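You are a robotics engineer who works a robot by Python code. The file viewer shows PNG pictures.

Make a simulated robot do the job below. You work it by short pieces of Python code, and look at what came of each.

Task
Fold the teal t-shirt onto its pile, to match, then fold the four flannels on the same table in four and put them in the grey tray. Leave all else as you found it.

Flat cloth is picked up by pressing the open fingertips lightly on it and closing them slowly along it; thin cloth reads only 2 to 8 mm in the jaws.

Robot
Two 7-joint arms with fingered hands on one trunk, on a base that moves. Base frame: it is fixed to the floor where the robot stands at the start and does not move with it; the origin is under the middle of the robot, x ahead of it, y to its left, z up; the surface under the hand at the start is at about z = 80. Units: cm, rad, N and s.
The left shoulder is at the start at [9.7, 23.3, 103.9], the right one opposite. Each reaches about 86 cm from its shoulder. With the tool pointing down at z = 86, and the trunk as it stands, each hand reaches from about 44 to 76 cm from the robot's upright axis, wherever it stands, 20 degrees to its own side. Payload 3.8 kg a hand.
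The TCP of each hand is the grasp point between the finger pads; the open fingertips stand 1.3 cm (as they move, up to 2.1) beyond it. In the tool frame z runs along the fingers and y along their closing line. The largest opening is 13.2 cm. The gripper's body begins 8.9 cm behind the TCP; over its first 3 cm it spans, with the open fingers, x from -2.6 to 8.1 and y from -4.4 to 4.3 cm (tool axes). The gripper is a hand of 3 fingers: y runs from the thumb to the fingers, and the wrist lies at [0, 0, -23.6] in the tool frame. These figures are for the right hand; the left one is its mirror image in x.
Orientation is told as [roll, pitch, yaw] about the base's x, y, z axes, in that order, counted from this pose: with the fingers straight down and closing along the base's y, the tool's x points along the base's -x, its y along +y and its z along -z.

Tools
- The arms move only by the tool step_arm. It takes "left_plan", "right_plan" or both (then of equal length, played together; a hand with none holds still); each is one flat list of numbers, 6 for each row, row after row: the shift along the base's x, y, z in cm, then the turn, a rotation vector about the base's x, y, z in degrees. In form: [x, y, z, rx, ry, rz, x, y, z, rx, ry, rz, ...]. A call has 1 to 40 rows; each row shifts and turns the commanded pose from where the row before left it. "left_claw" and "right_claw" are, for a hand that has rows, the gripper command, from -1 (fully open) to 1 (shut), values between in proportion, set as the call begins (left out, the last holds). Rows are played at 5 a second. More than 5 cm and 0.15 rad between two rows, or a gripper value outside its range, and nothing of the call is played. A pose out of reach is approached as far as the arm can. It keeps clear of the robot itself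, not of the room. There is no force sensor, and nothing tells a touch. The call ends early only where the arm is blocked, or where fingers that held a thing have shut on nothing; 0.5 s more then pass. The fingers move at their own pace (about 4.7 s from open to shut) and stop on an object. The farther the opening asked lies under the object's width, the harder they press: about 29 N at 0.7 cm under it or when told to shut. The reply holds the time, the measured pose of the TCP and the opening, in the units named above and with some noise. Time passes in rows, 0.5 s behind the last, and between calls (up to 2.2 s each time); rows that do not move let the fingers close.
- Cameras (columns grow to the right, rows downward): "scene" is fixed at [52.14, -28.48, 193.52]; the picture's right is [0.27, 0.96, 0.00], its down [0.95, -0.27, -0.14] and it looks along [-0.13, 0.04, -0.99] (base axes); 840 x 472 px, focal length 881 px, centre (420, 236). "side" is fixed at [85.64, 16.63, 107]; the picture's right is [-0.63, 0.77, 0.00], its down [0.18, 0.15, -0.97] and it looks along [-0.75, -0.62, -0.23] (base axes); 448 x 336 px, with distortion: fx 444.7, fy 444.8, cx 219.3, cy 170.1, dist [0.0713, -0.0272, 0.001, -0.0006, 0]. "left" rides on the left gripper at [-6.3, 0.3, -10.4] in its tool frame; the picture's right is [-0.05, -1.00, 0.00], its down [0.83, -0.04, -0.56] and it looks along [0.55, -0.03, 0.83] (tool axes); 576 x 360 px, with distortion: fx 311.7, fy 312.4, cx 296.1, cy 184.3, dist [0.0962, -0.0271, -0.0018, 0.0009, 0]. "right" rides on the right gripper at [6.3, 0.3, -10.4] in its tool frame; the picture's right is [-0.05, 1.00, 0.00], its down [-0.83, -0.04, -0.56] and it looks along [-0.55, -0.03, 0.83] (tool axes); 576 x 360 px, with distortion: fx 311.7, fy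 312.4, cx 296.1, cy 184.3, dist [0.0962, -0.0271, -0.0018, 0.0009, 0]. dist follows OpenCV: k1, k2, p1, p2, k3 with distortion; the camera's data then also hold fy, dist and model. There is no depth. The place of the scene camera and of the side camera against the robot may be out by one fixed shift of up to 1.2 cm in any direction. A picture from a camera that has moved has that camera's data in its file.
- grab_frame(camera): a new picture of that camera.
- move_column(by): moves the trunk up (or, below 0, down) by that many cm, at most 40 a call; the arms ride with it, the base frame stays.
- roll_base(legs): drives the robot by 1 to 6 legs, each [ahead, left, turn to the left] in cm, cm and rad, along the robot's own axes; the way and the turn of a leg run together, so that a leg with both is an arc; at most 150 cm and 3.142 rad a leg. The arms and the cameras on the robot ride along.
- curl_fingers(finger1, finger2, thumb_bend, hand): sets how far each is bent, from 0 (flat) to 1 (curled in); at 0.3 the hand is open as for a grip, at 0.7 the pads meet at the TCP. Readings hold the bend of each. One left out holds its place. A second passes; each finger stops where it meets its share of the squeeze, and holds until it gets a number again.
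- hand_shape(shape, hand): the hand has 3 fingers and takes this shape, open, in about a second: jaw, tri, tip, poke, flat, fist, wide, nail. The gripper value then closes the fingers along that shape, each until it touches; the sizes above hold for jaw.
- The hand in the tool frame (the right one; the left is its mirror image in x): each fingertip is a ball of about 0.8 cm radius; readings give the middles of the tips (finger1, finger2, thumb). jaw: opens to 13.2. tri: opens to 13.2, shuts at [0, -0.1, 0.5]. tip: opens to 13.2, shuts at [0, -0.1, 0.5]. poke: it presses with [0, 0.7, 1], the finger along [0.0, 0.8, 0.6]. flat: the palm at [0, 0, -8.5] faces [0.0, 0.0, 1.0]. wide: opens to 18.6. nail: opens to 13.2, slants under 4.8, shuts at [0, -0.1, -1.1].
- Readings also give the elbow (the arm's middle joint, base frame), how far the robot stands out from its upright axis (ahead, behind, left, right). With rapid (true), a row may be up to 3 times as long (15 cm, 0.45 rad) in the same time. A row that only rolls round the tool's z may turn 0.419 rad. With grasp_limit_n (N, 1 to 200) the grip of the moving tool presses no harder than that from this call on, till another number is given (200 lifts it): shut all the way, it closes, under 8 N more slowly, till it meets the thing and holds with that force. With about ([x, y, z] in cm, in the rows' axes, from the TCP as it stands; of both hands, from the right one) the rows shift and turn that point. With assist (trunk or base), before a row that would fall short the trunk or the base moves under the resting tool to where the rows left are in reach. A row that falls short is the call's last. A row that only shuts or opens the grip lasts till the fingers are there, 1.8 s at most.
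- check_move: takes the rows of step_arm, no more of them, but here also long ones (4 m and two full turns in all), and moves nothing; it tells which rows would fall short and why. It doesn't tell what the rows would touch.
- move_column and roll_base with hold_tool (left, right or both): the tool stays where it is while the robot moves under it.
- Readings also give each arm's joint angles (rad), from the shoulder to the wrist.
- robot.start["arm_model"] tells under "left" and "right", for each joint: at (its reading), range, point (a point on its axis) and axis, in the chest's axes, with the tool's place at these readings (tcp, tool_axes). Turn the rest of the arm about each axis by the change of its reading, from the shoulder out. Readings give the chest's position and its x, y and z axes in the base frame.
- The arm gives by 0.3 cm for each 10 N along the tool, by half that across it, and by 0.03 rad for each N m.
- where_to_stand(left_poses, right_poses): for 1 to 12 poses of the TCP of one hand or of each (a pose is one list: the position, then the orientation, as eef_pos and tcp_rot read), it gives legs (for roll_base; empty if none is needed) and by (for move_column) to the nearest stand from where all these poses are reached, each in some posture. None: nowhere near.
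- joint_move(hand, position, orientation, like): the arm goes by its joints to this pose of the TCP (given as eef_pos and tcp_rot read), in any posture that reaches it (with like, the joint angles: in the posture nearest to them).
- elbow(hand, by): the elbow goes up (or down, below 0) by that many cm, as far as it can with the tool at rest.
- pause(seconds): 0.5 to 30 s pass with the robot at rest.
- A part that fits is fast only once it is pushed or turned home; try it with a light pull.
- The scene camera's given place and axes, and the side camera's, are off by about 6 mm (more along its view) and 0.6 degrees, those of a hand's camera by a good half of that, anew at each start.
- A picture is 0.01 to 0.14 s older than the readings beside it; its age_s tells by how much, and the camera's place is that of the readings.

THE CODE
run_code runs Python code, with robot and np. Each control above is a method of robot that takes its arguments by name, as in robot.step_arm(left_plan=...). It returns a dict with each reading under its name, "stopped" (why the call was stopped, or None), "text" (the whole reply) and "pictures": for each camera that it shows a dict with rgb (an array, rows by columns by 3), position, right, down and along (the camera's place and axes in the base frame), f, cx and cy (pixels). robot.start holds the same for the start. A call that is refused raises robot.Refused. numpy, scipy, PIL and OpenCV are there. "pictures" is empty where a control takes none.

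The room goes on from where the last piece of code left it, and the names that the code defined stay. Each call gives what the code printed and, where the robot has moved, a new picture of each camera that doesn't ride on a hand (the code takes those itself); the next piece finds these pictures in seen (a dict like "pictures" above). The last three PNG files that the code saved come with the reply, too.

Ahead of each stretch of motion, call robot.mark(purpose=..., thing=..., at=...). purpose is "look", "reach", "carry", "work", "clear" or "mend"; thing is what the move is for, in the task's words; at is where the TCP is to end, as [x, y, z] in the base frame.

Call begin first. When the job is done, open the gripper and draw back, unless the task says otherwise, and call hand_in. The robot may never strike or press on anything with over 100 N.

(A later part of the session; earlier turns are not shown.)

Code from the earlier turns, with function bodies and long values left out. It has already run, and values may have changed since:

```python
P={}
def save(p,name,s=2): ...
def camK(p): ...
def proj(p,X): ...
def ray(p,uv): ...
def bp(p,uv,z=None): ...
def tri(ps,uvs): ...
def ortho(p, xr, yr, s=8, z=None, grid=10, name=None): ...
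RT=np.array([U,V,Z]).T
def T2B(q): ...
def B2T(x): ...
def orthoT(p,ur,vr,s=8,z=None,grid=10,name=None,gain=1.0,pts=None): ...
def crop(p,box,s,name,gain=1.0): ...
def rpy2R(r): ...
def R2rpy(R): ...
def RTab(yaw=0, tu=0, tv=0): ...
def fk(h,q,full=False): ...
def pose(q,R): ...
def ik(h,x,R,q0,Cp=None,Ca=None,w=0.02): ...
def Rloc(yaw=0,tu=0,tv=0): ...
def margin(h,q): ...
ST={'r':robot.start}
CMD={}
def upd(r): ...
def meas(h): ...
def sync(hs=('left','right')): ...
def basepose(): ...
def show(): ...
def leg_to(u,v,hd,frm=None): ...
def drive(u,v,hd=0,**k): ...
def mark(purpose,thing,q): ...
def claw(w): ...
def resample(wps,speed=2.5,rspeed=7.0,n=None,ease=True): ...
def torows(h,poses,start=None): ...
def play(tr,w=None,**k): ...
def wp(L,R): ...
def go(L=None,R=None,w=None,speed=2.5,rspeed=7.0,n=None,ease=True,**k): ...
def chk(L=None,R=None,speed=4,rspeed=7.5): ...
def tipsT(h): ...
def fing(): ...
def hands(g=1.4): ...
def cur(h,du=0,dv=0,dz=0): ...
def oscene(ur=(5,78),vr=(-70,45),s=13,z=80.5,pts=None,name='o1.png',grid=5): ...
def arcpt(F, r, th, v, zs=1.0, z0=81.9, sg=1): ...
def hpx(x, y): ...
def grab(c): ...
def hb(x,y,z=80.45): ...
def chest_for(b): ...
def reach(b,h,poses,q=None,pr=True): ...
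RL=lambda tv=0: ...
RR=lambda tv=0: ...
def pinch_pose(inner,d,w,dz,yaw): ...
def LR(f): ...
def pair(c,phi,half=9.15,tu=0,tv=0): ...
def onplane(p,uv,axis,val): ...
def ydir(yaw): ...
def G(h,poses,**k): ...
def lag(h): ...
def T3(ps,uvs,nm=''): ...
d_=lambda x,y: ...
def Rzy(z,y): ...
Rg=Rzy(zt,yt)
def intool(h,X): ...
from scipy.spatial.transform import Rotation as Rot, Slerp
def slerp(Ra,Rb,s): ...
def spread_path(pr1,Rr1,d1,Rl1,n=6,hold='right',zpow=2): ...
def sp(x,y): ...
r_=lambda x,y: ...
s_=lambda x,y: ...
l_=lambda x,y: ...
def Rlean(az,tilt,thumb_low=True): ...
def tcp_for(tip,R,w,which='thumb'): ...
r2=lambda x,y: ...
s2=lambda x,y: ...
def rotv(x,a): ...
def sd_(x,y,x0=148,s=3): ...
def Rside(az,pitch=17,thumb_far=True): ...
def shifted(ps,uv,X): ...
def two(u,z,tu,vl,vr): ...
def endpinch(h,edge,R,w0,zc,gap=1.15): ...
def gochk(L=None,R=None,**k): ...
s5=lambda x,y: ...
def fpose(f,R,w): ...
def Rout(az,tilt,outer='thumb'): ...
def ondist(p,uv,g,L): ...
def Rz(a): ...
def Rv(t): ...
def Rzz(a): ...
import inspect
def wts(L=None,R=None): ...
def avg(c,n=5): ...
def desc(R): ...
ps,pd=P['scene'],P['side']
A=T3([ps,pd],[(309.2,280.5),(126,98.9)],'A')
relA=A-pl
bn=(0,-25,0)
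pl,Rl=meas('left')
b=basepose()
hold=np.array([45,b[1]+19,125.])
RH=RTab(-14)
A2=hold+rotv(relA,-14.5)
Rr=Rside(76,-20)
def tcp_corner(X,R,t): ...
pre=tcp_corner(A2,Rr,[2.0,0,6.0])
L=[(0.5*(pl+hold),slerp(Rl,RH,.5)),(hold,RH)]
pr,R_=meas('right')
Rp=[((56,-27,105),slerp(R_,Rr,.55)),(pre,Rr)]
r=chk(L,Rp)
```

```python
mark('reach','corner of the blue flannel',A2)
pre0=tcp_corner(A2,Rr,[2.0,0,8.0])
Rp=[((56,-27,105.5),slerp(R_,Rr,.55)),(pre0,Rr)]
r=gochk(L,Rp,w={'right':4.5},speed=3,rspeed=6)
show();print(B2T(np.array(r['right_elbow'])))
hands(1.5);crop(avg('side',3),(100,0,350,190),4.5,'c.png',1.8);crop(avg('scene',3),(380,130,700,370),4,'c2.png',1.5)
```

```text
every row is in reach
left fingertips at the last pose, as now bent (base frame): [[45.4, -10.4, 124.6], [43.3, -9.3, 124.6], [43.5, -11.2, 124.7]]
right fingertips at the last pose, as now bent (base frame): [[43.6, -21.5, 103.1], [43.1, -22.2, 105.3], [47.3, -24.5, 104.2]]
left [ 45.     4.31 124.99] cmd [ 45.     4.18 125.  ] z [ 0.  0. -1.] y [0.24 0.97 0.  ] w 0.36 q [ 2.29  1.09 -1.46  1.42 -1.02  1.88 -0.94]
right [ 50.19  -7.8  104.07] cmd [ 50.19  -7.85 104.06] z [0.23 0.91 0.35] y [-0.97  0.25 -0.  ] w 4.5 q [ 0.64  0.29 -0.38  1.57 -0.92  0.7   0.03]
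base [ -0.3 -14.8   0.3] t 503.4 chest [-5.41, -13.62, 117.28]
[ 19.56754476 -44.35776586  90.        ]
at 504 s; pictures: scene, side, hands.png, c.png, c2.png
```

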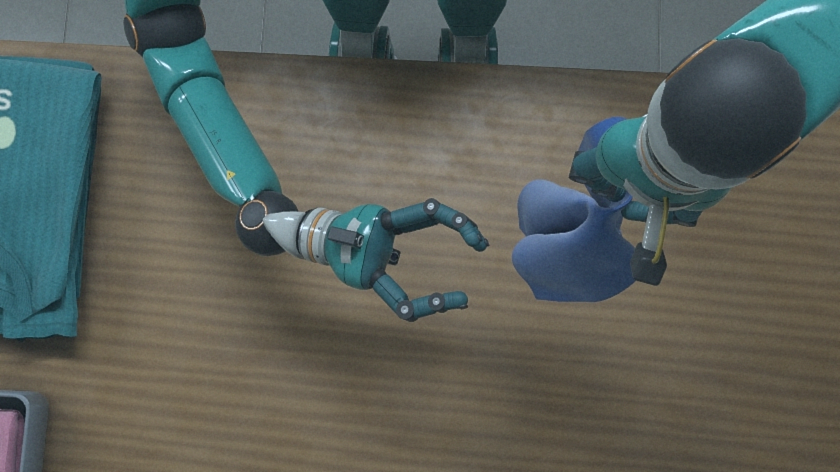

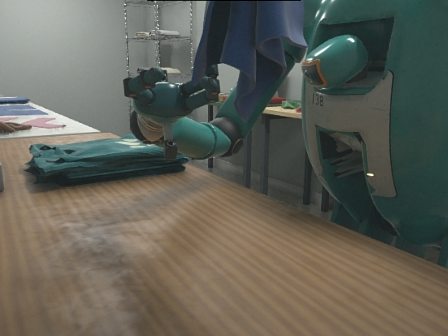

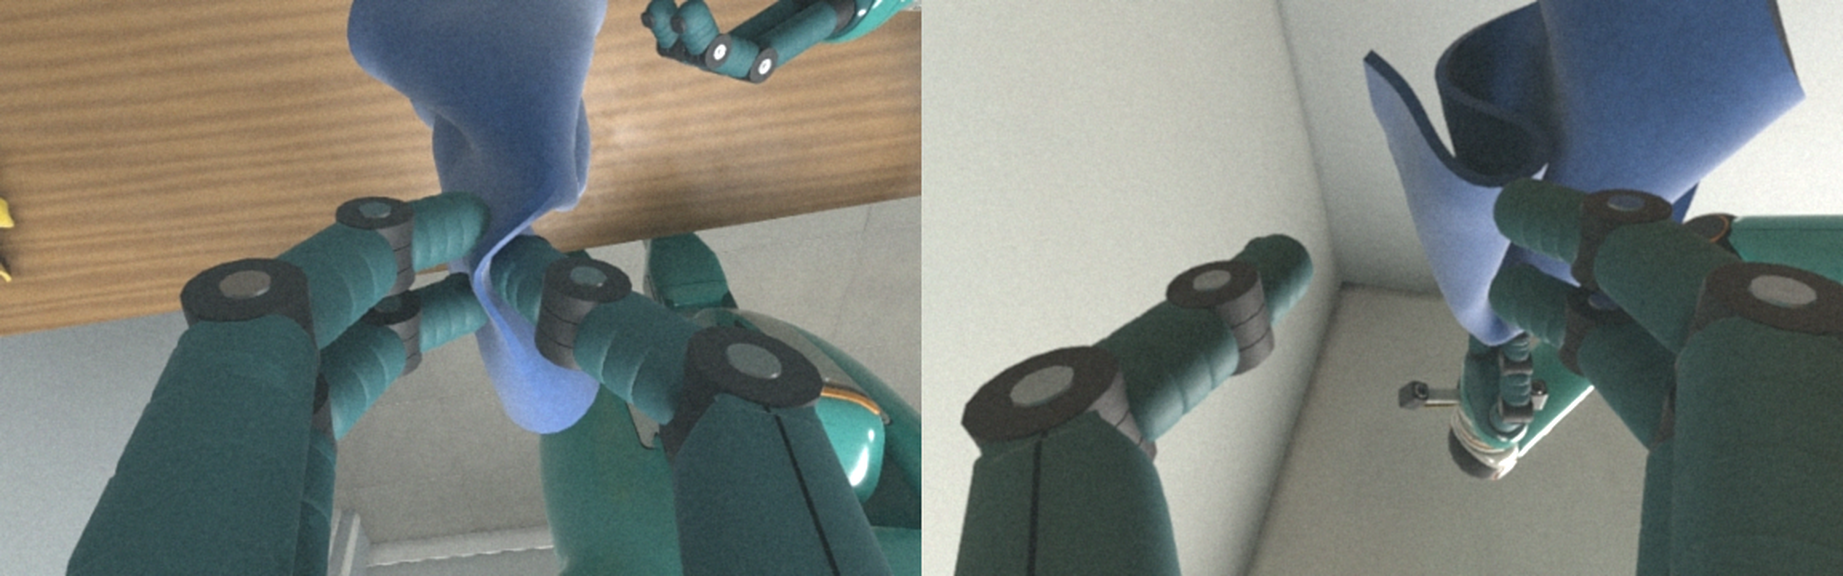

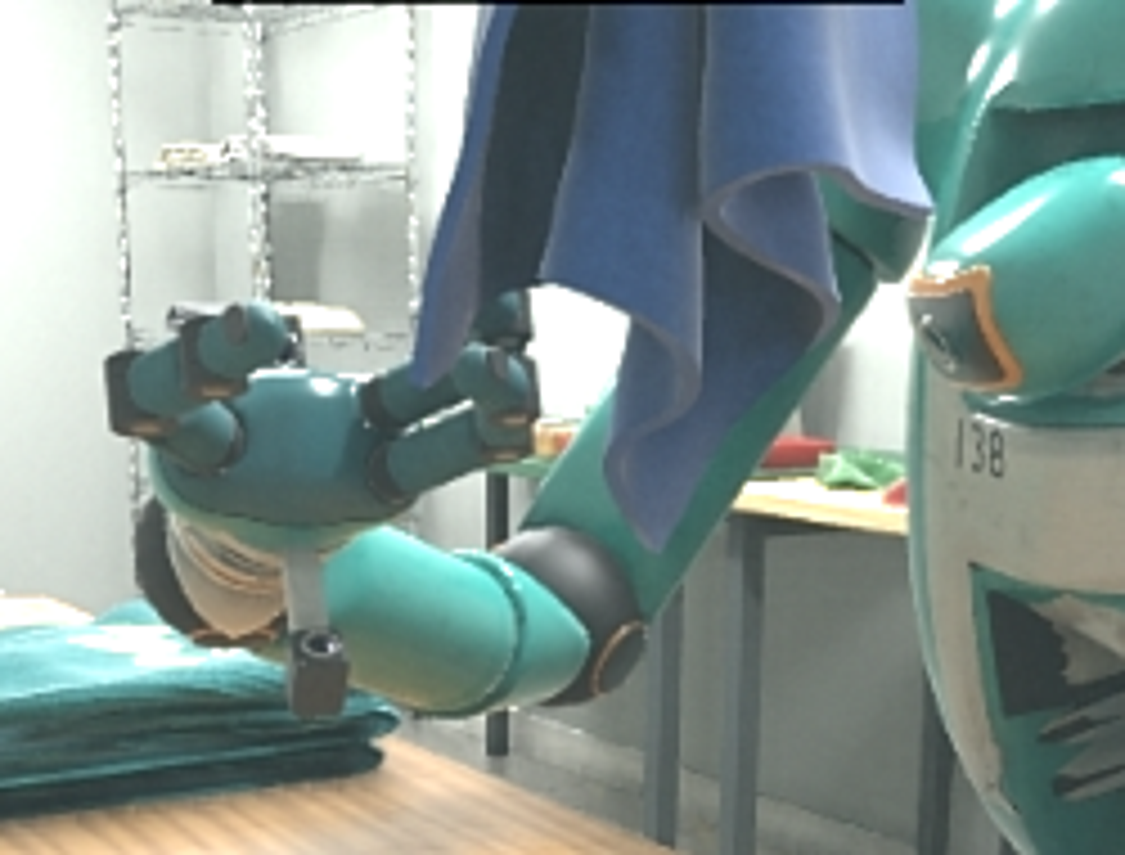

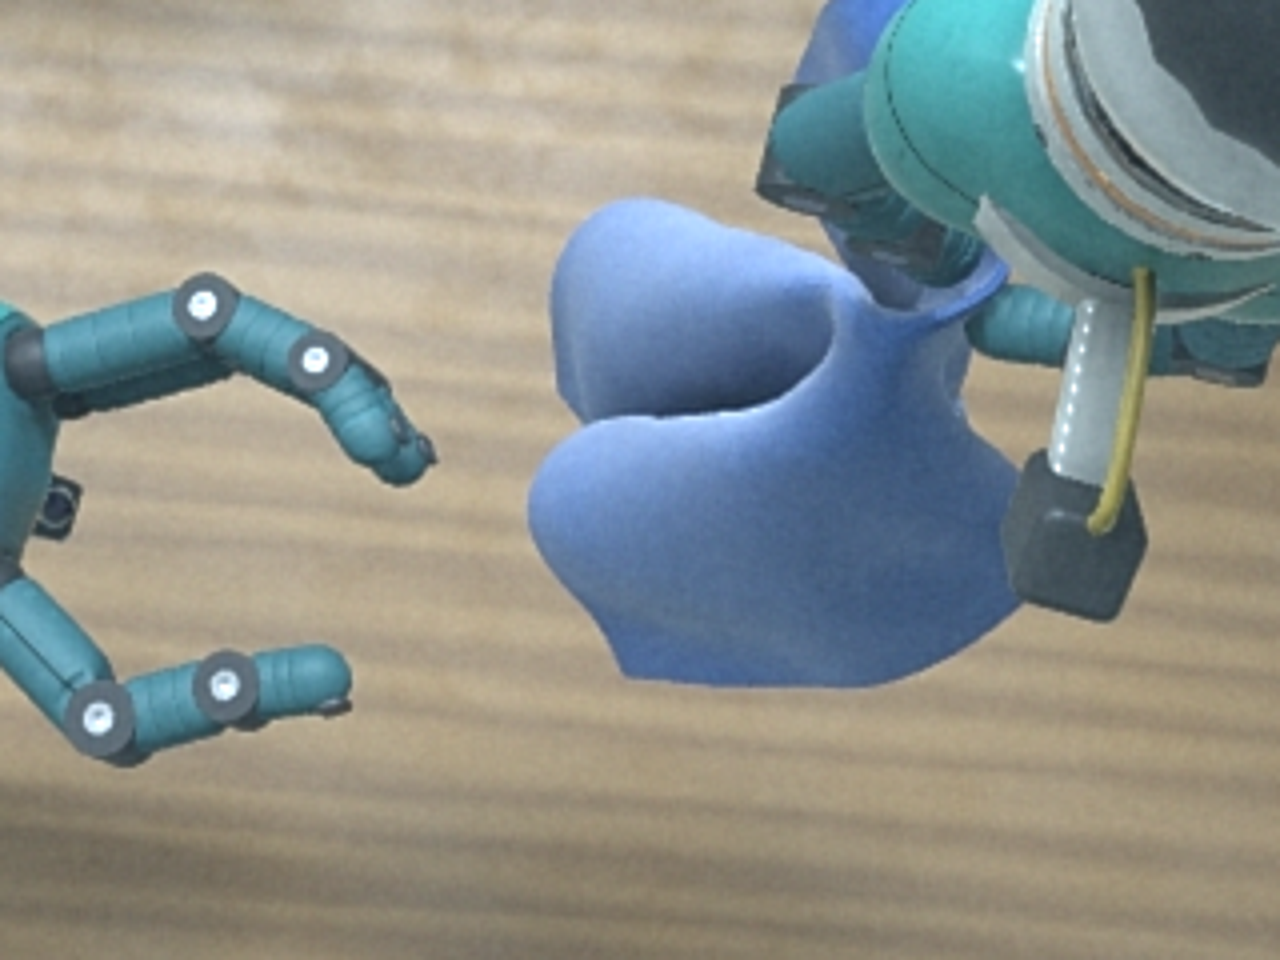

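```python
pr_=P['right'];ps=P['scene'];pd=P['side']
tp=tipsT('right');print(tp)
ps2=shifted(ps,(380+322/4,130+675/4),tp[2])
pd2=shifted(pd,(100+255/4.5,330/4.5),tp[2])
uvR=hpx(1368,57)[1]
for nm,pp,uu in (('r+scene',[pr_,ps2],[uvR,(536.25,299.5)]),('r+side',[pr_,pd2],[uvR,(100+420/4.5,385/4.5)]),('scene+side',[ps2,pd2],[(536.25,299.5),(100+420/4.5,385/4.5)])):
    X=T3(pp,uu,nm);print(intool('right',X))
X=T3([pr_,pd2],[hpx(1490,186)[1],(100+515/4.5,280/4.5)],'arch');print(intool('right',X))
X=T3([pr_,pd2],[hpx(1548,165)[1],(100+548/4.5,283/4.5)],'arch2');print(intool('right',X))
X=T3([pr_,pd2],[hpx(1440,70)[1],(100+690/4.5,380/4.5)],'pleat');print(intool('right',X))
```

```text
[[ 47.45271204  -6.20705836 103.10146206]
 [ 47.30518393  -7.00447263 105.41448302]
 [ 53.30432468  -8.25747063 104.18651464]]
shift [ 0.89 -1.04 -0.11]
shift [ 0.46 -0.17 -1.81]
r+scene [ 52.8  -0.4 103. ] [0.09 0.09]
[ 3.7 -0.7  7. ]
r+side [ 52.7  -0.3 103.1] [0.08 0.08]
[ 3.7 -0.5  7. ]
scene+side [ 52.8  -0.4 103. ] [0.17 0.17]
[ 3.7 -0.6  7. ]
arch [ 48.4  -2.8 105.5] [0.02 0.02]
[0.2 3.  4.6]
arch2 [ 47.1  -2.5 105.1] [0.49 0.49]
[0.5 4.3 4.5]
pleat [ 50.    4.6 104.5] [1.92 1.92]
[ 3.7  3.3 11.4]
at 504 s; pictures: none, as the robot has not moved
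```

```python
def match(p1,uv1,p2,poly):
    poly=np.array(poly,float);best=None
    for i in range(len(poly)-1):
        for s in np.linspace(0,1,15):
            q=poly[i]*(1-s)+poly[i+1]*s
            X,e=tri([p1,p2],[uv1,tuple(q)])
            if best is None or np.sum(e)<best[0]: best=(np.sum(e),B2T(X),q)
    return best
S_=lambda pts:[(100+x/4.5,y/4.5) for x,y in pts]
segs=[([(1390,80),(1420,115),(1450,162),(1490,186)],[(420,385),(450,345),(485,295),(545,280)]),
      ([(1548,160),(1530,127),(1500,110),(1470,100),(1445,85),(1440,60)],[(515,280),(545,280),(630,320),(680,350),(697,380),(680,415)]),
      ([(1460,32),(1490,15),(1530,2)],[(697,380),(680,415),(625,445),(610,470)])]
for a,b_ in segs:
    for q in a:
        e,X,m=match(pr_,hpx(*q)[1],pd2,S_(b_));print(q,round(e,2),X.round(1),intool('right',X))
for q in [(1372,100),(1390,140),(1410,210)]:
    e,X,m=match(pr_,hpx(*q)[1],ps2,[(380+x/4,130+y/4) for x,y in [(625,678),(740,688),(870,686),(950,655),(1020,605)]]);print('e2',q,round(e,2),X.round(1),intool('right',X))
```

```text
(1390, 80) 0.0 [ 51.9  -1.1 103.3] [3.1 0.1 6.3]
(1420, 115) 0.01 [ 50.9  -1.3 104.3] [2.1 0.9 6.2]
(1450, 162) 0.0 [ 49.7  -2.8 104.7] [1.  1.8 4.6]
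(1490, 186) 0.04 [ 48.4  -3.  105.3] [0.3 3.  4.4]
(1548, 160) 0.02 [ 46.8  -1.8 105. ] [0.8 4.8 4.9]
(1530, 127) 0.04 [ 47.5  -0.5 104.9] [1.4 4.5 6.3]
(1500, 110) 0.0 [ 48.5   0.6 105.1] [1.7 3.7 7.6]
(1470, 100) 0.08 [ 49.7   1.3 105.3] [1.8 2.8 8.6]
(1445, 85) 0.01 [ 50.7   2.4 105.5] [2.1 2.  9.9]
(1440, 60) 0.06 [ 51.2   3.7 105.3] [ 2.8  1.9 11.1]
(1460, 32) 2.41 [ 49.6   2.6 102.5] [4.9 3.2 8.8]
(1490, 15) 1.42 [ 49.2   5.6 103.8] [ 4.6  4.3 11.8]
(1530, 2) 0.38 [ 48.1   4.6 103.4] [ 4.6  5.2 10.6]
e2 (1372, 100) 0.02 [ 53.1   0.9 105.4] [ 1.9 -0.7  9. ]
e2 (1390, 140) 0.01 [ 53.3   3.5 109.1] [-0.6 -0.2 12.8]
e2 (1410, 210) 0.01 [ 52.9   5.2 115. ] [-5.7  0.6 16.3]
at 504 s; pictures: none, as the robot has not moved
```

```python
Rr1=Rside(66,-20)
zt=Rr1[:,2]
for a in (15,-15):
    Rx=Rot.from_rotvec(zt*np.radians(a)).as_matrix()@Rr1
    if B2T(Rx[:,1])[2]<0: Rr1r=Rx
print(desc(Rr1r))
pad=np.array([51.95,-0.5,104.7])
tg=tcp_corner(pad,Rr1r,[0,0.5,0.5]);print(tg)
zt=B2T(Rr1r[:,2])
r=gochk(R=[(tg-zt*3.2+[0,0,-0.9],Rr1r),(tg,Rr1r)],w=3.5,speed=1.3,rspeed=4)
show();print(B2T(np.array(r['right_elbow'])))
crop(avg('right',3),(130,0,450,260),3.5,'c3.png',1.9);crop(avg('side',3),(130,0,330,150),5,'c.png',1.8)
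```

```text
x[ 0.37  0.2  -0.91] y[-0.85  0.47 -0.24] z[0.38 0.86 0.34]
[ 52.18210243  -1.1660988  104.6505951 ]
every row is in reach
right fingertips at the last pose, as now bent (base frame): [[47.9, -15.2, 103.0], [46.9, -15.4, 105.2], [51.3, -19.7, 105.5]]
left [ 45.02   4.33 124.97] cmd [ 45.     4.18 125.  ] z [ 0.  0. -1.] y [0.24 0.97 0.  ] w 0.36 q [ 2.29  1.09 -1.46  1.42 -1.02  1.88 -0.94]
right [ 52.2   -1.12 104.7 ] cmd [ 52.18  -1.17 104.65] z [0.38 0.86 0.35] y [-0.84  0.48 -0.24] w 3.42 q [ 0.67  0.11 -0.43  1.54 -1.12  0.46 -0.23]
base [ -0.3 -14.8   0.3] t 506.8 chest [-5.4, -13.61, 117.28]
[ 19.68877016 -38.51008218  89.49      ]
at 507 s; pictures: scene, side, c3.png, c.png
```

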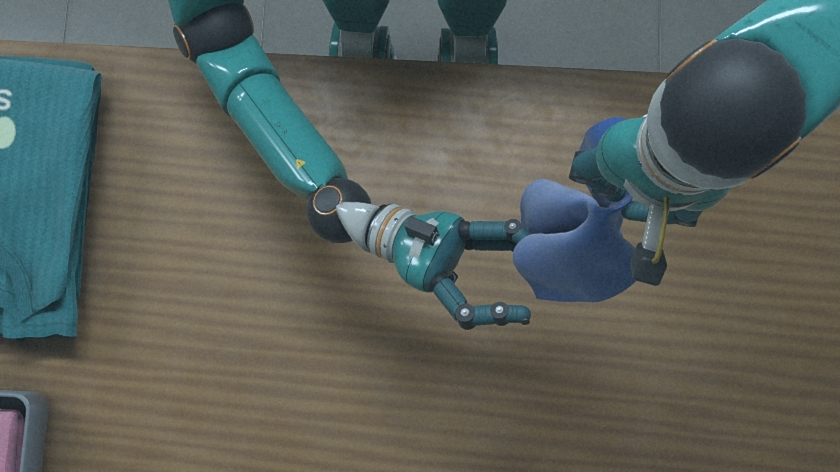

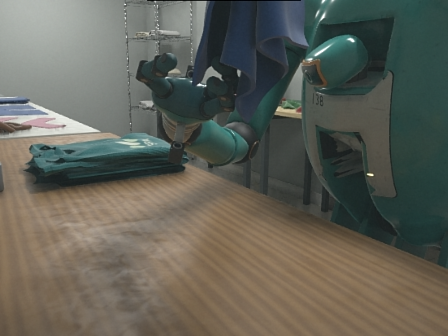

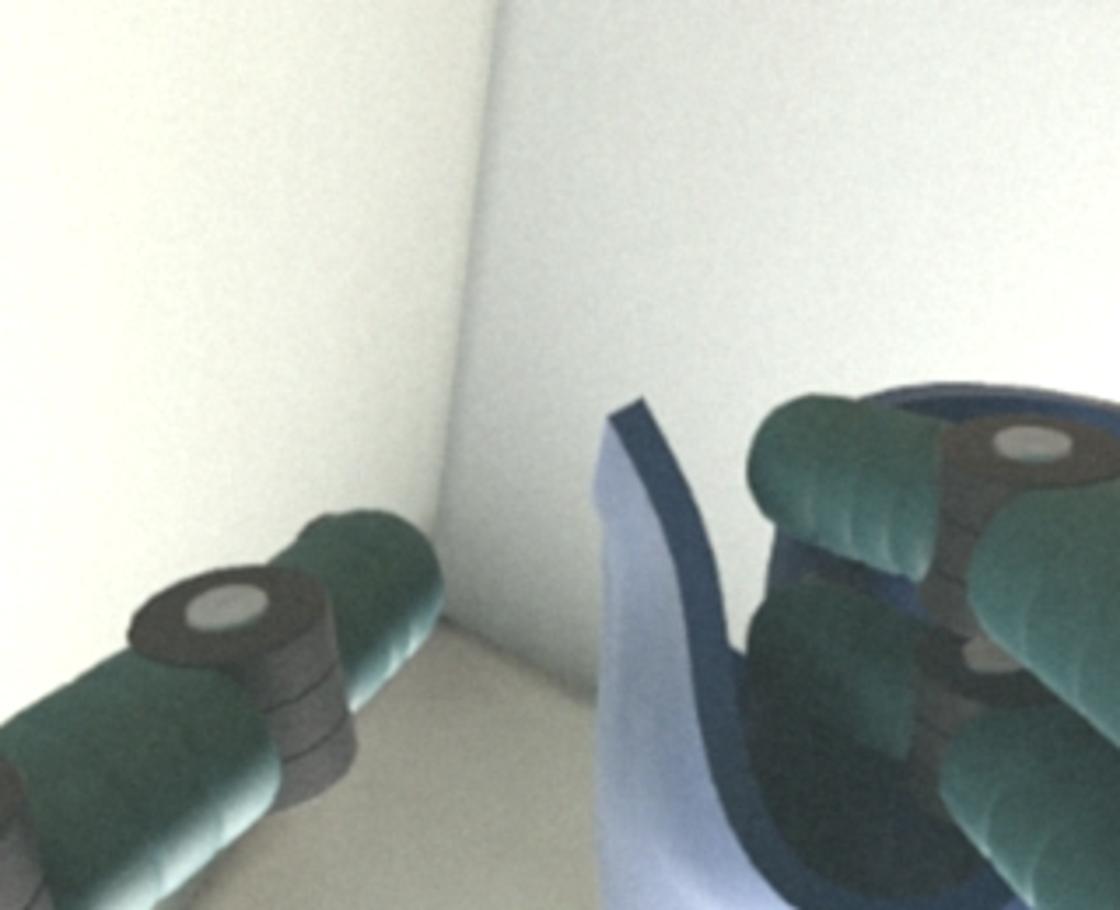

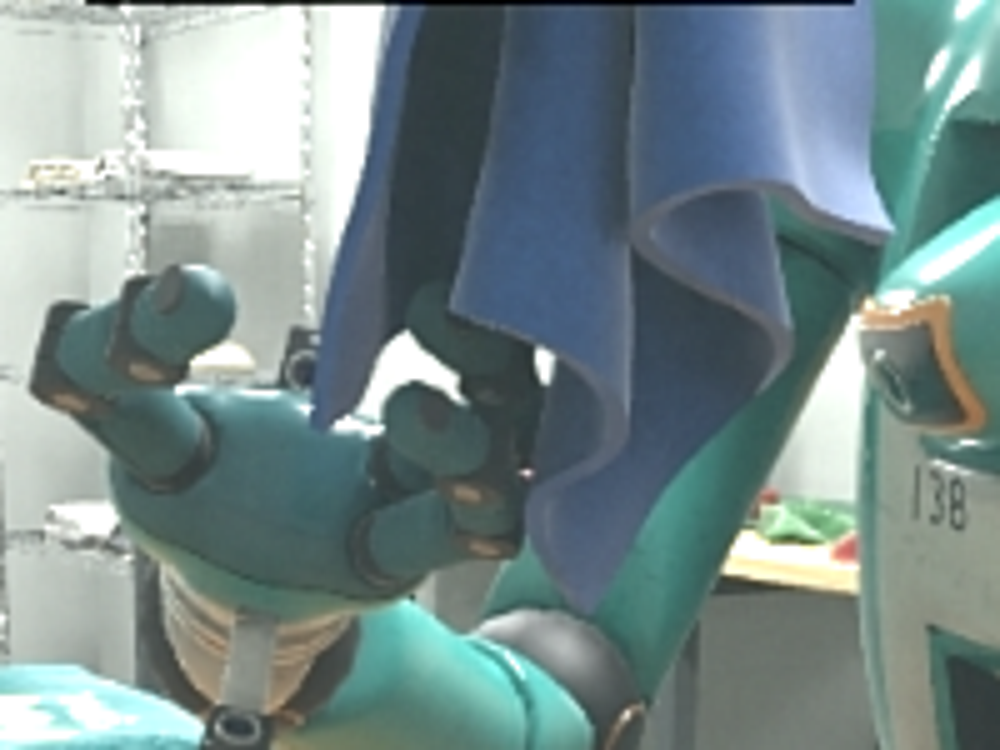

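```python
X=T3([pr_,P['right']],[uvR,(130+625/3.5,408/3.5)],'tip');print(intool('right',X))
X2=T3([ps2,P['right']],[(536.25,299.5),(130+625/3.5,408/3.5)],'tip');print(intool('right',X2))
t=intool('right',X2)
d=np.array([t[0]-2.15,0,t[2]-0.0]);print('move in tool',d)
if np.linalg.norm(d)<1.5:
    p=cur('right')+B2T(Rr1r@d)
    r=go(R=[(p,None)],n=2,ease=False)
    r=go(R=[(p,None)],w=0,n=7,ease=False)
    show();crop(avg('right',3),(130,0,450,260),3.5,'c3.png',1.9);crop(avg('side',3),(130,0,330,150),5,'c.png',1.8)
```

```text
tip [ 52.9   0.6 103.6] [0.12 0.12]
[1.6 0.5 1.4]
tip [ 52.7  -0.4 102.7] [0.16 0.16]
[2.2 0.4 0.1]
move in tool [0.05 0.   0.1 ]
left [ 45.02   4.33 124.96] cmd [ 45.     4.18 125.  ] z [ 0.  0. -1.] y [0.24 0.97 0.  ] w 0.36 q [ 2.29  1.09 -1.46  1.42 -1.02  1.88 -0.94]
right [ 52.22  -1.02 104.65] cmd [ 52.24  -1.07 104.64] z [0.38 0.86 0.35] y [-0.84  0.48 -0.25] w 0.0 q [ 0.68  0.11 -0.43  1.54 -1.11  0.46 -0.24]
base [ -0.3 -14.8   0.3] t 510.9 chest [-5.4, -13.61, 117.28]
at 511 s; pictures: scene, side, c3.png, c.png
```

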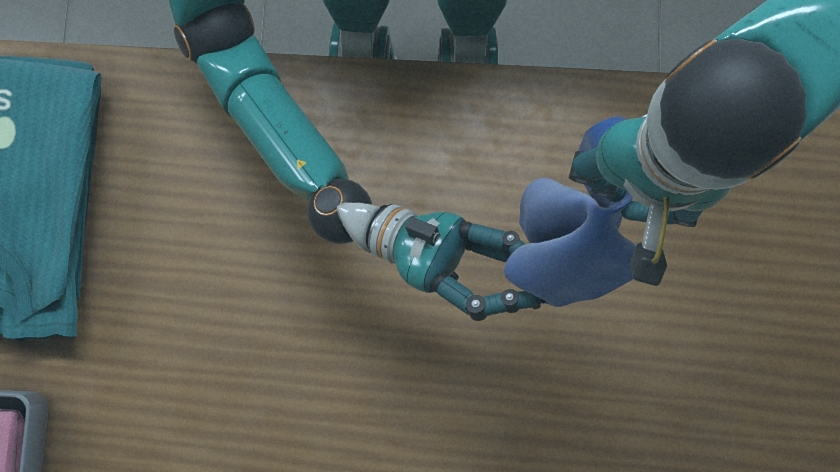

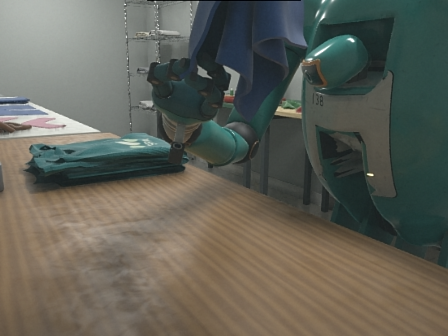

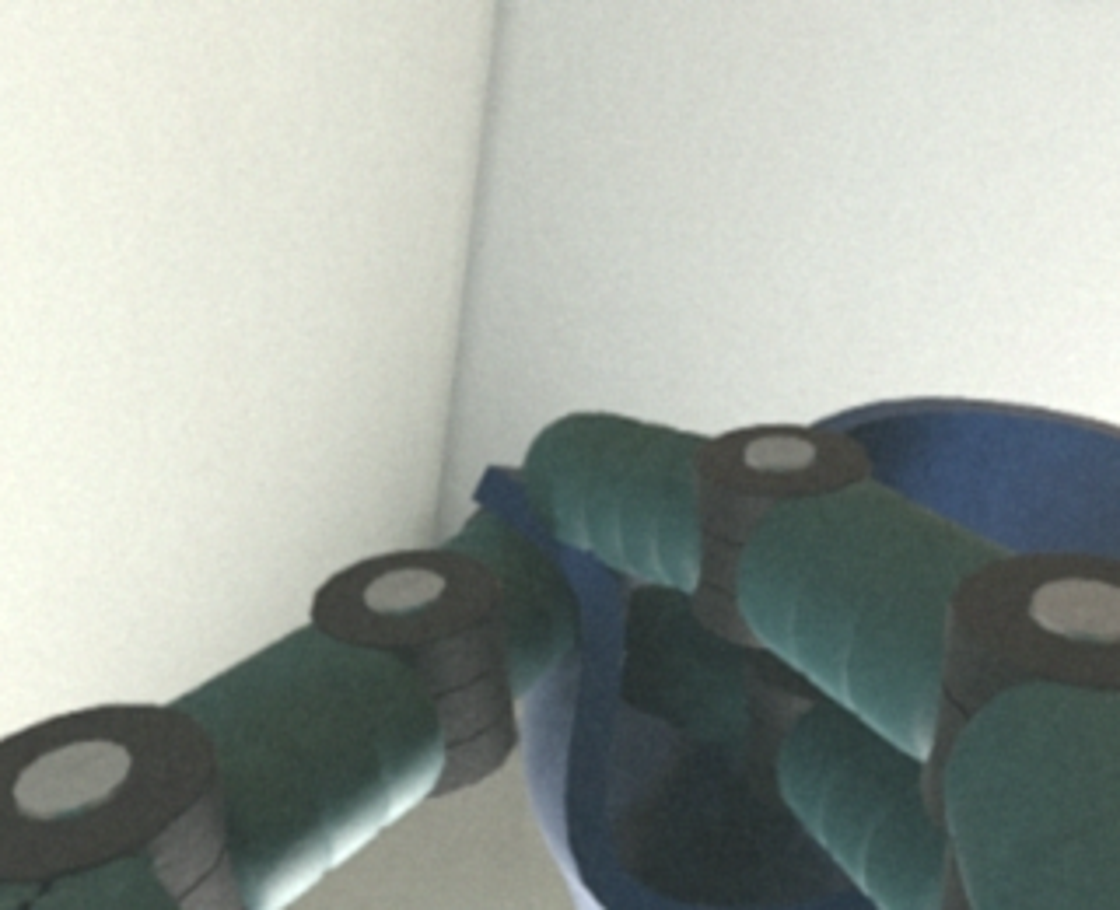

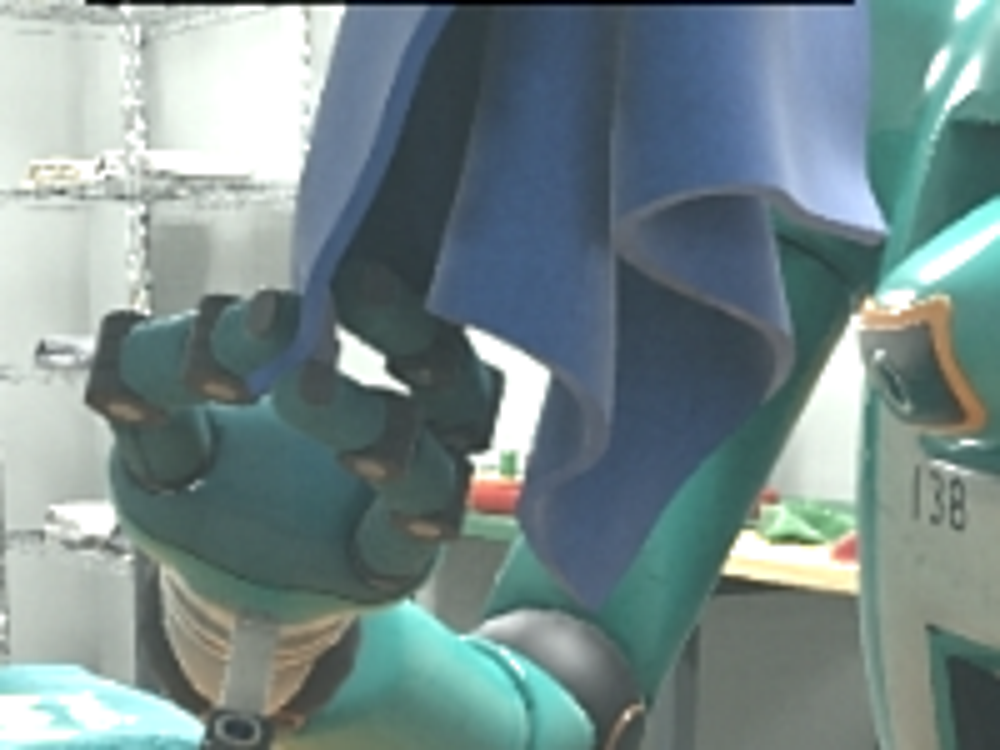

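```python
mark('work','blue flannel: hang it by its corner',[46,-20,125])
RV=RTab(90)
pl,Rl=CMD['left'];pr,Rr_c=CMD['right']
Lp=[((45,3.6,121.5),Rl),((45,2.5,117),Rl)]
Rp=[((50,-8.5,110.5),slerp(Rr_c,RV,.5)),((47,-15,119),RV)]
r=gochk(Lp,Rp,speed=2.2,rspeed=6.5)
show();print(B2T(np.array(r['right_elbow'])));hands(1.5);save(grab('side')['rgb'],'side.png',2.2)
```

```text
every row is in reach
left fingertips at the last pose, as now bent (base frame): [[44.9, -12.0, 116.5], [42.8, -10.8, 116.5], [43.0, -12.7, 116.6]]
right fingertips at the last pose, as now bent (base frame): [[39.3, -30.4, 118.6], [39.4, -27.9, 118.4], [40.5, -29.5, 118.5]]
left [ 44.98   2.66 116.95] cmd [ 45.    2.5 117. ] z [ 0.  0. -1.] y [0.24 0.97 0.  ] w 0.36 q [ 2.17  1.12 -1.5   1.62 -1.06  1.7  -0.85]
right [ 46.99 -14.99 118.92] cmd [ 47. -15. 119.] z [ 0.    0.01 -1.  ] y [-1.  0. -0.] w 0.0 q [ 2.59  0.57 -2.11  1.23 -0.53  1.44  0.82]
base [ -0.3 -14.8   0.3] t 515.5 chest [-5.47, -13.61, 117.41]
[ 25.3463573  -35.85568813 143.71      ]
at 516 s; pictures: scene, side, hands.png, side.png
```

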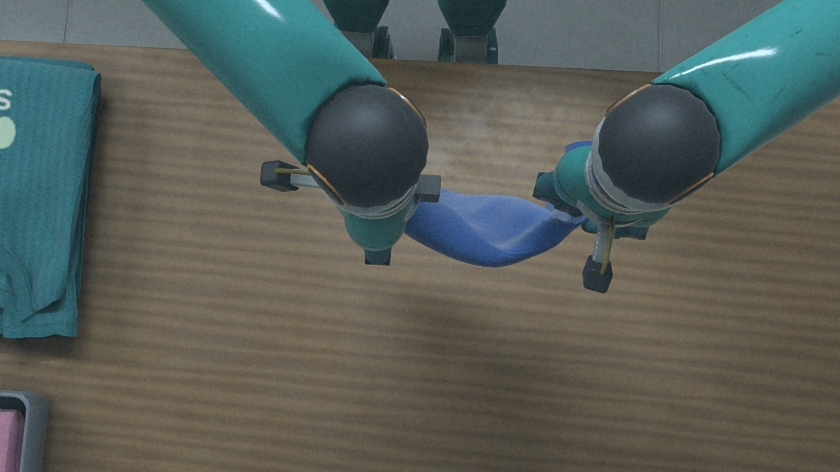

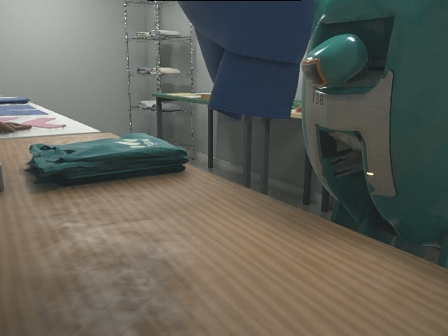

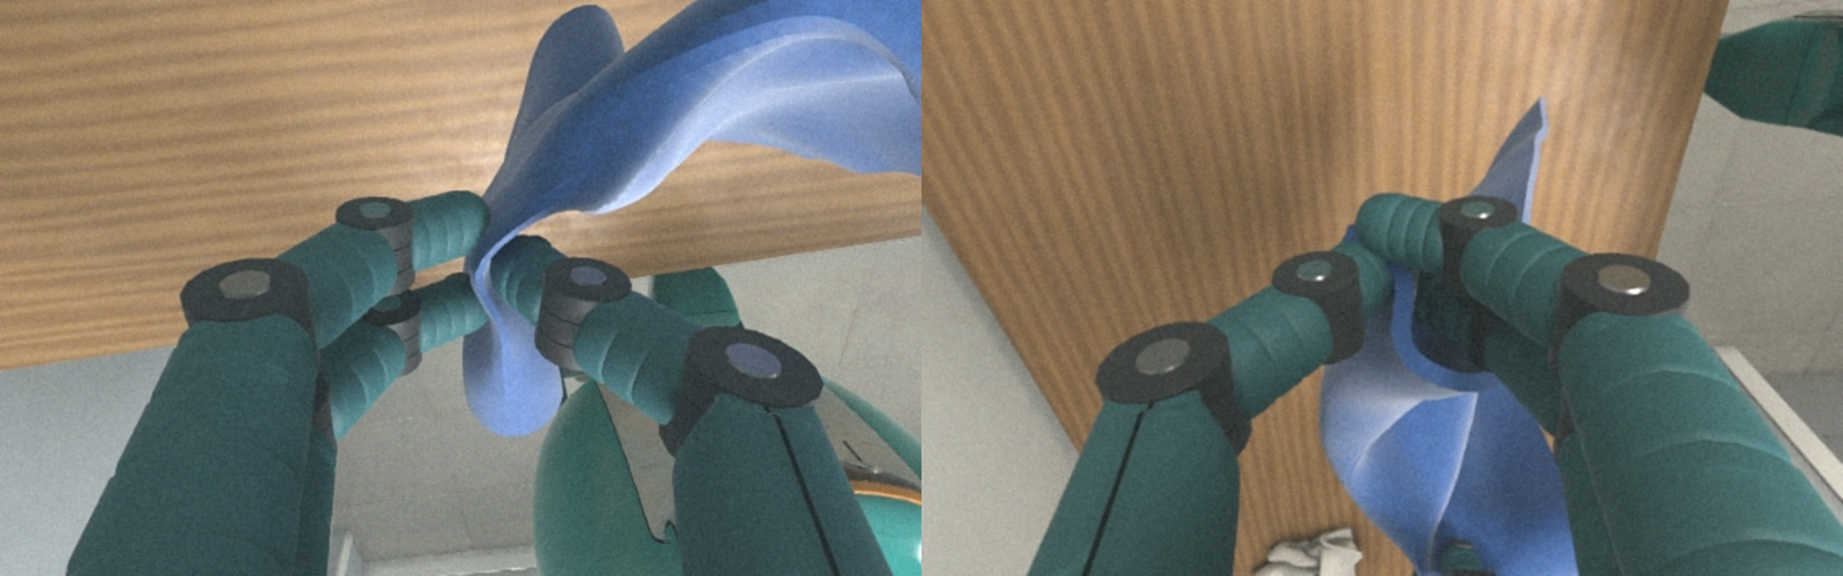

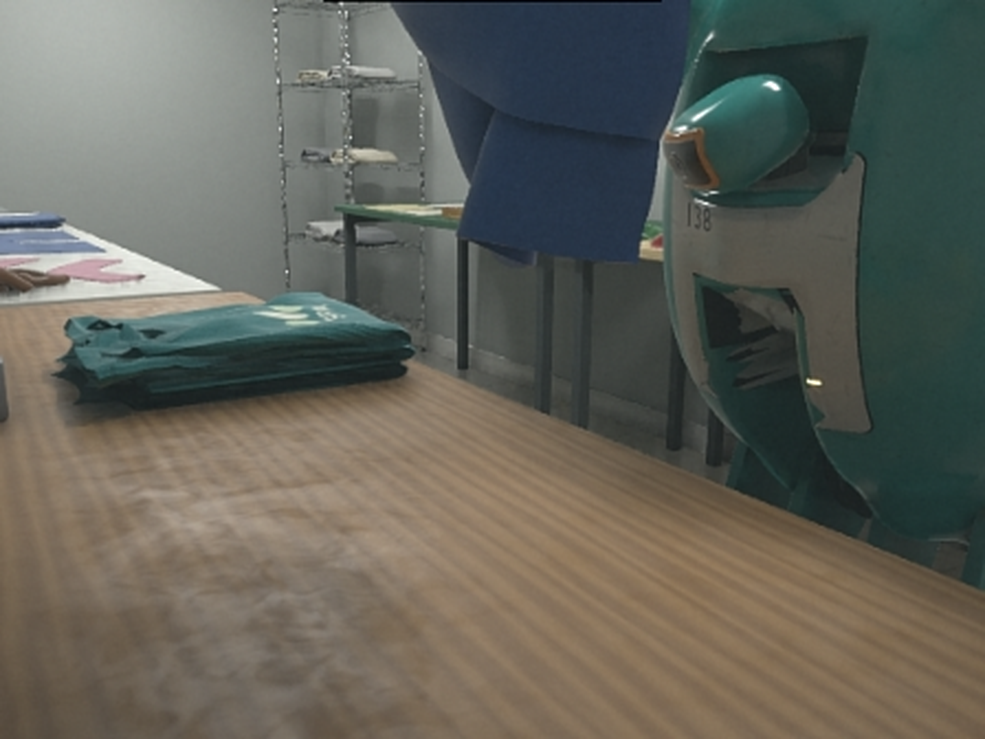

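```python
r=go(L=[(cur('left',0,0,0.5),None)],w=4.5,n=4,ease=False)
pl,Rl=CMD['left']
Lp=[((45,6,114),slerp(Rl,Rg,.45))]
Rp=[((46.5,-21,123),RV)]
r=gochk(Lp,Rp,speed=2.2,rspeed=7)
upd(robot.pause(seconds=1.0))
show();hands(1.5);crop(avg('side',3),(100,0,350,230),4.5,'c.png',1.8);crop(avg('scene',3),(200,100,520,340),4,'c2.png',1.5)
```

```text
every row is in reach
left fingertips at the last pose, as now bent (base frame): [[44.2, -6.0, 111.7], [42.2, -6.5, 112.9], [45.7, -11.4, 114.9]]
right fingertips at the last pose, as now bent (base frame): [[37.1, -35.9, 122.7], [37.0, -33.3, 122.4], [38.0, -34.9, 122.5]]
left [ 45.03   6.11 113.97] cmd [ 45.   6. 114.] z [-0.15 -0.6  -0.78] y [-0.63  0.67 -0.39] w 4.65 q [ 1.91  1.39 -1.51  1.54 -0.6   1.44 -0.41]
right [ 46.51 -20.95 122.93] cmd [ 46.5 -21.  123. ] z [ 0.    0.01 -1.  ] y [-1.  0. -0.] w 0.0 q [ 2.62  0.74 -2.06  1.28 -0.61  1.54  0.79]
base [ -0.3 -14.8   0.3] t 521.7 chest [-5.46, -13.61, 117.38]
at 524 s; pictures: scene, side, hands.png, c.png, c2.png
```

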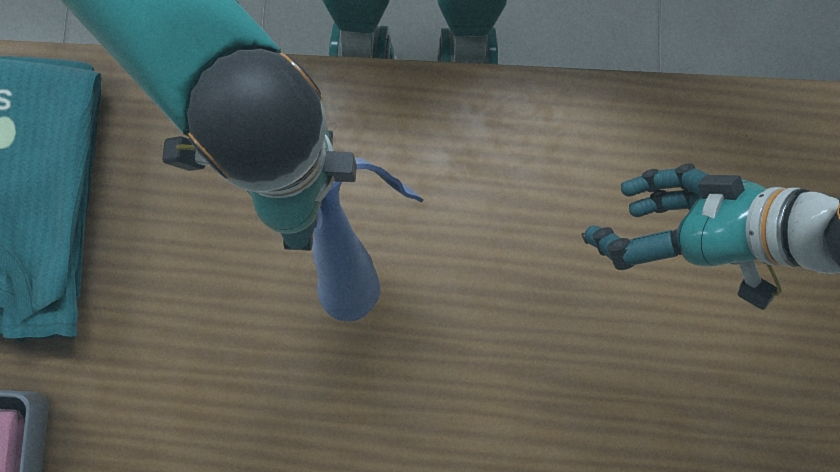

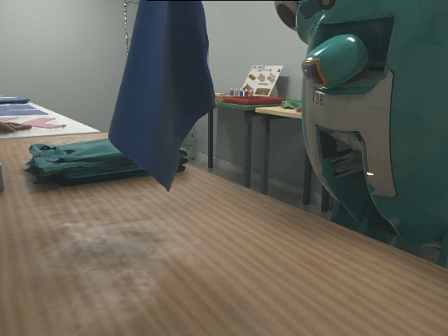

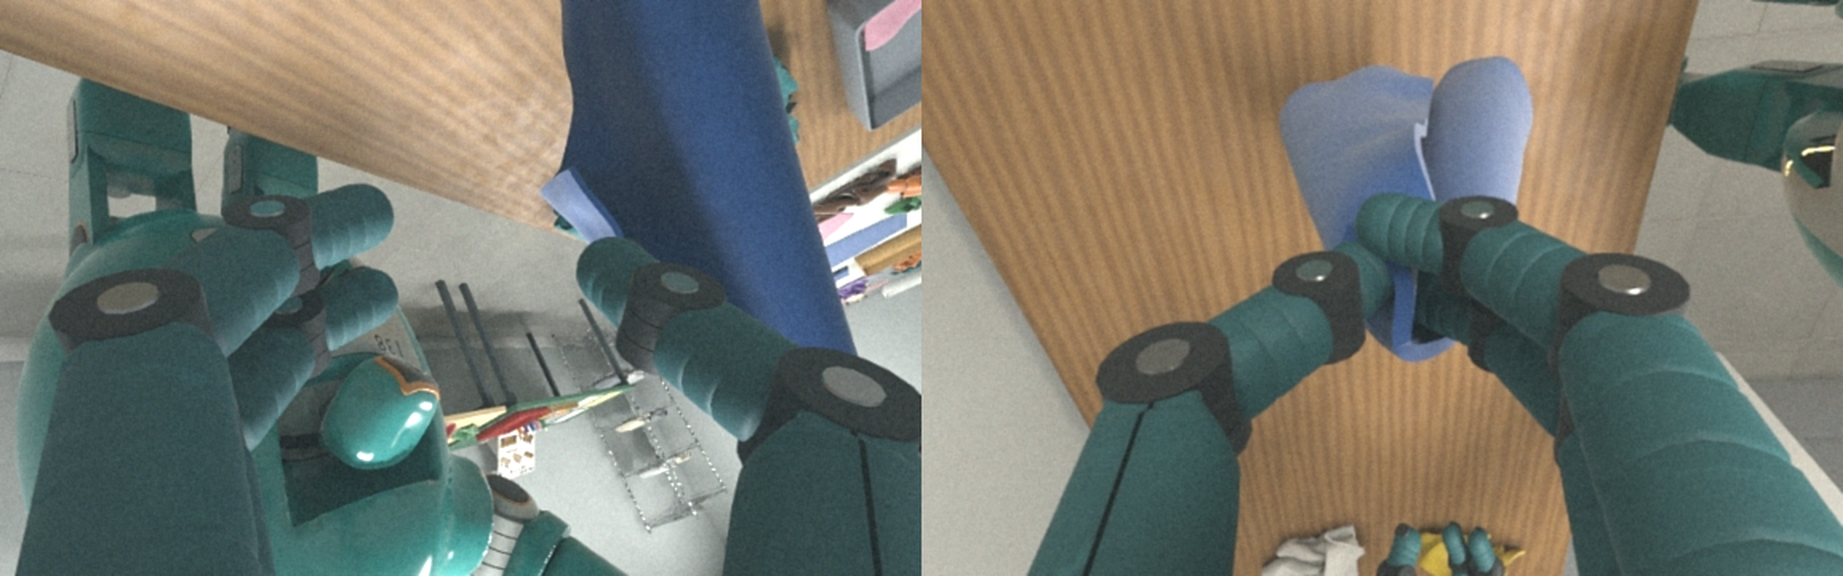

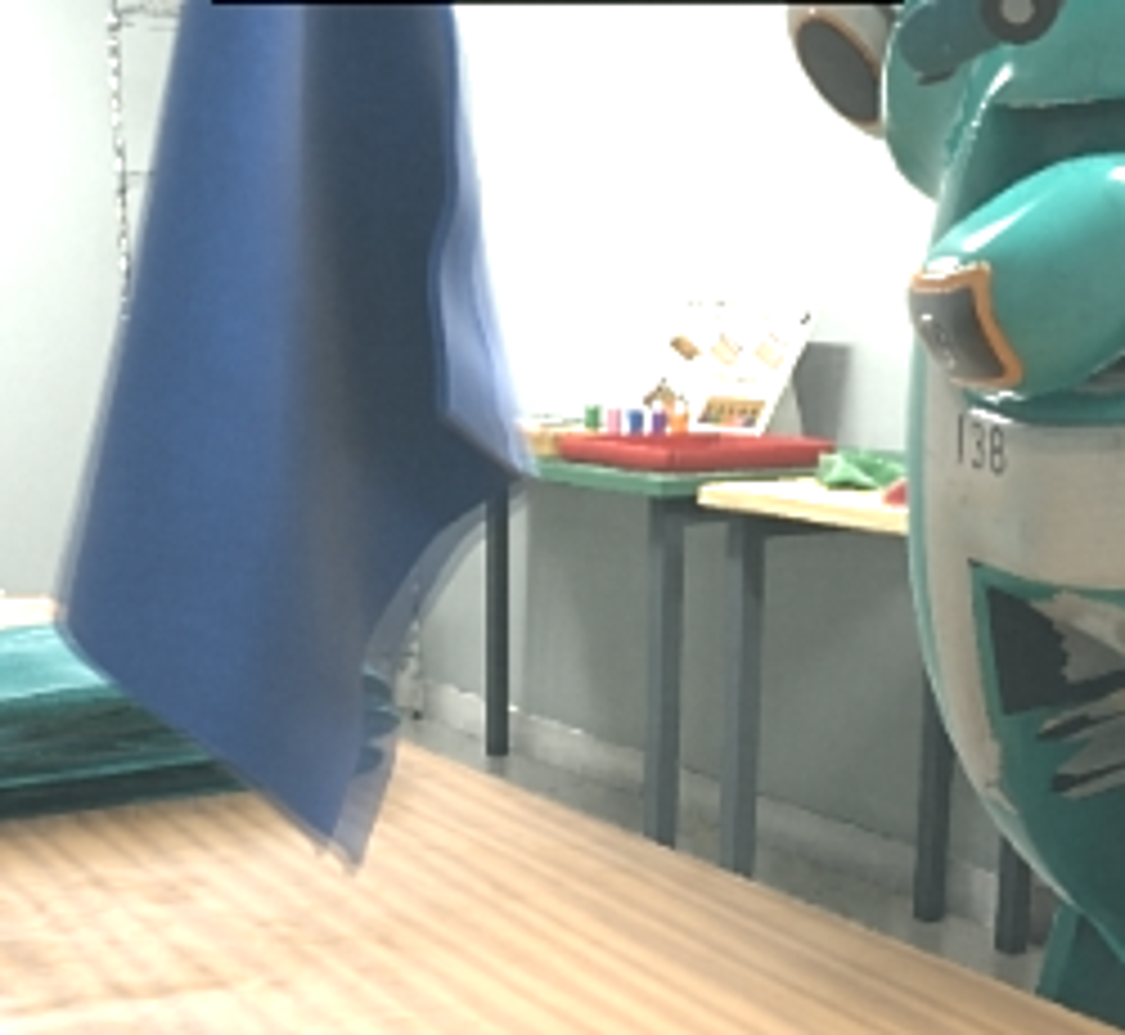

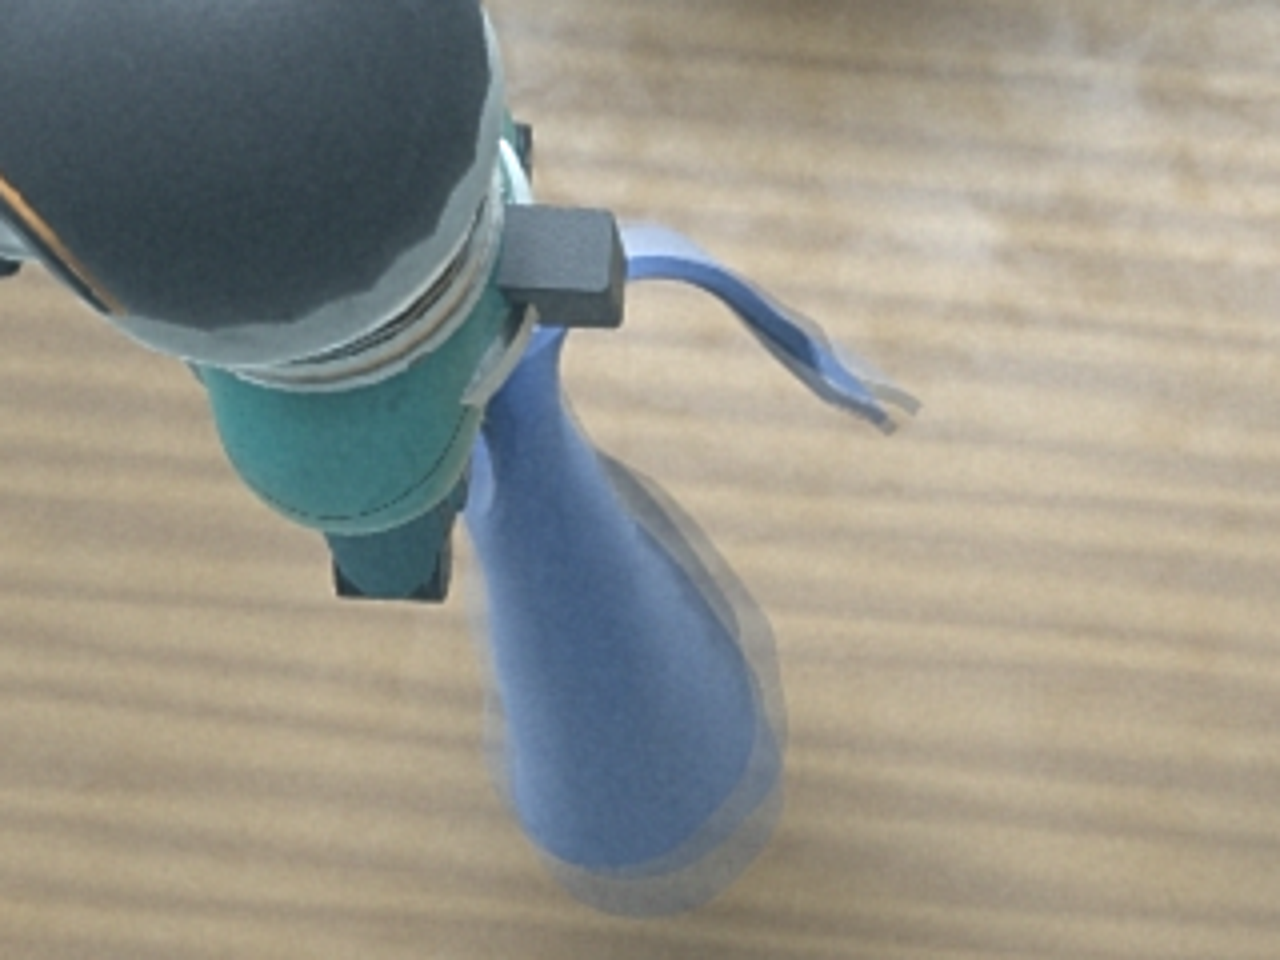

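```python
hands(1.5);crop(grab('side'),(100,0,350,230),4.5,'c.png',1.8);crop(grab('scene'),(260,120,460,340),5,'c2.png',1.5);print(ST['r']['time_s'])
```

```text
521.7
at 528 s; pictures: hands.png, c.png, c2.png
```

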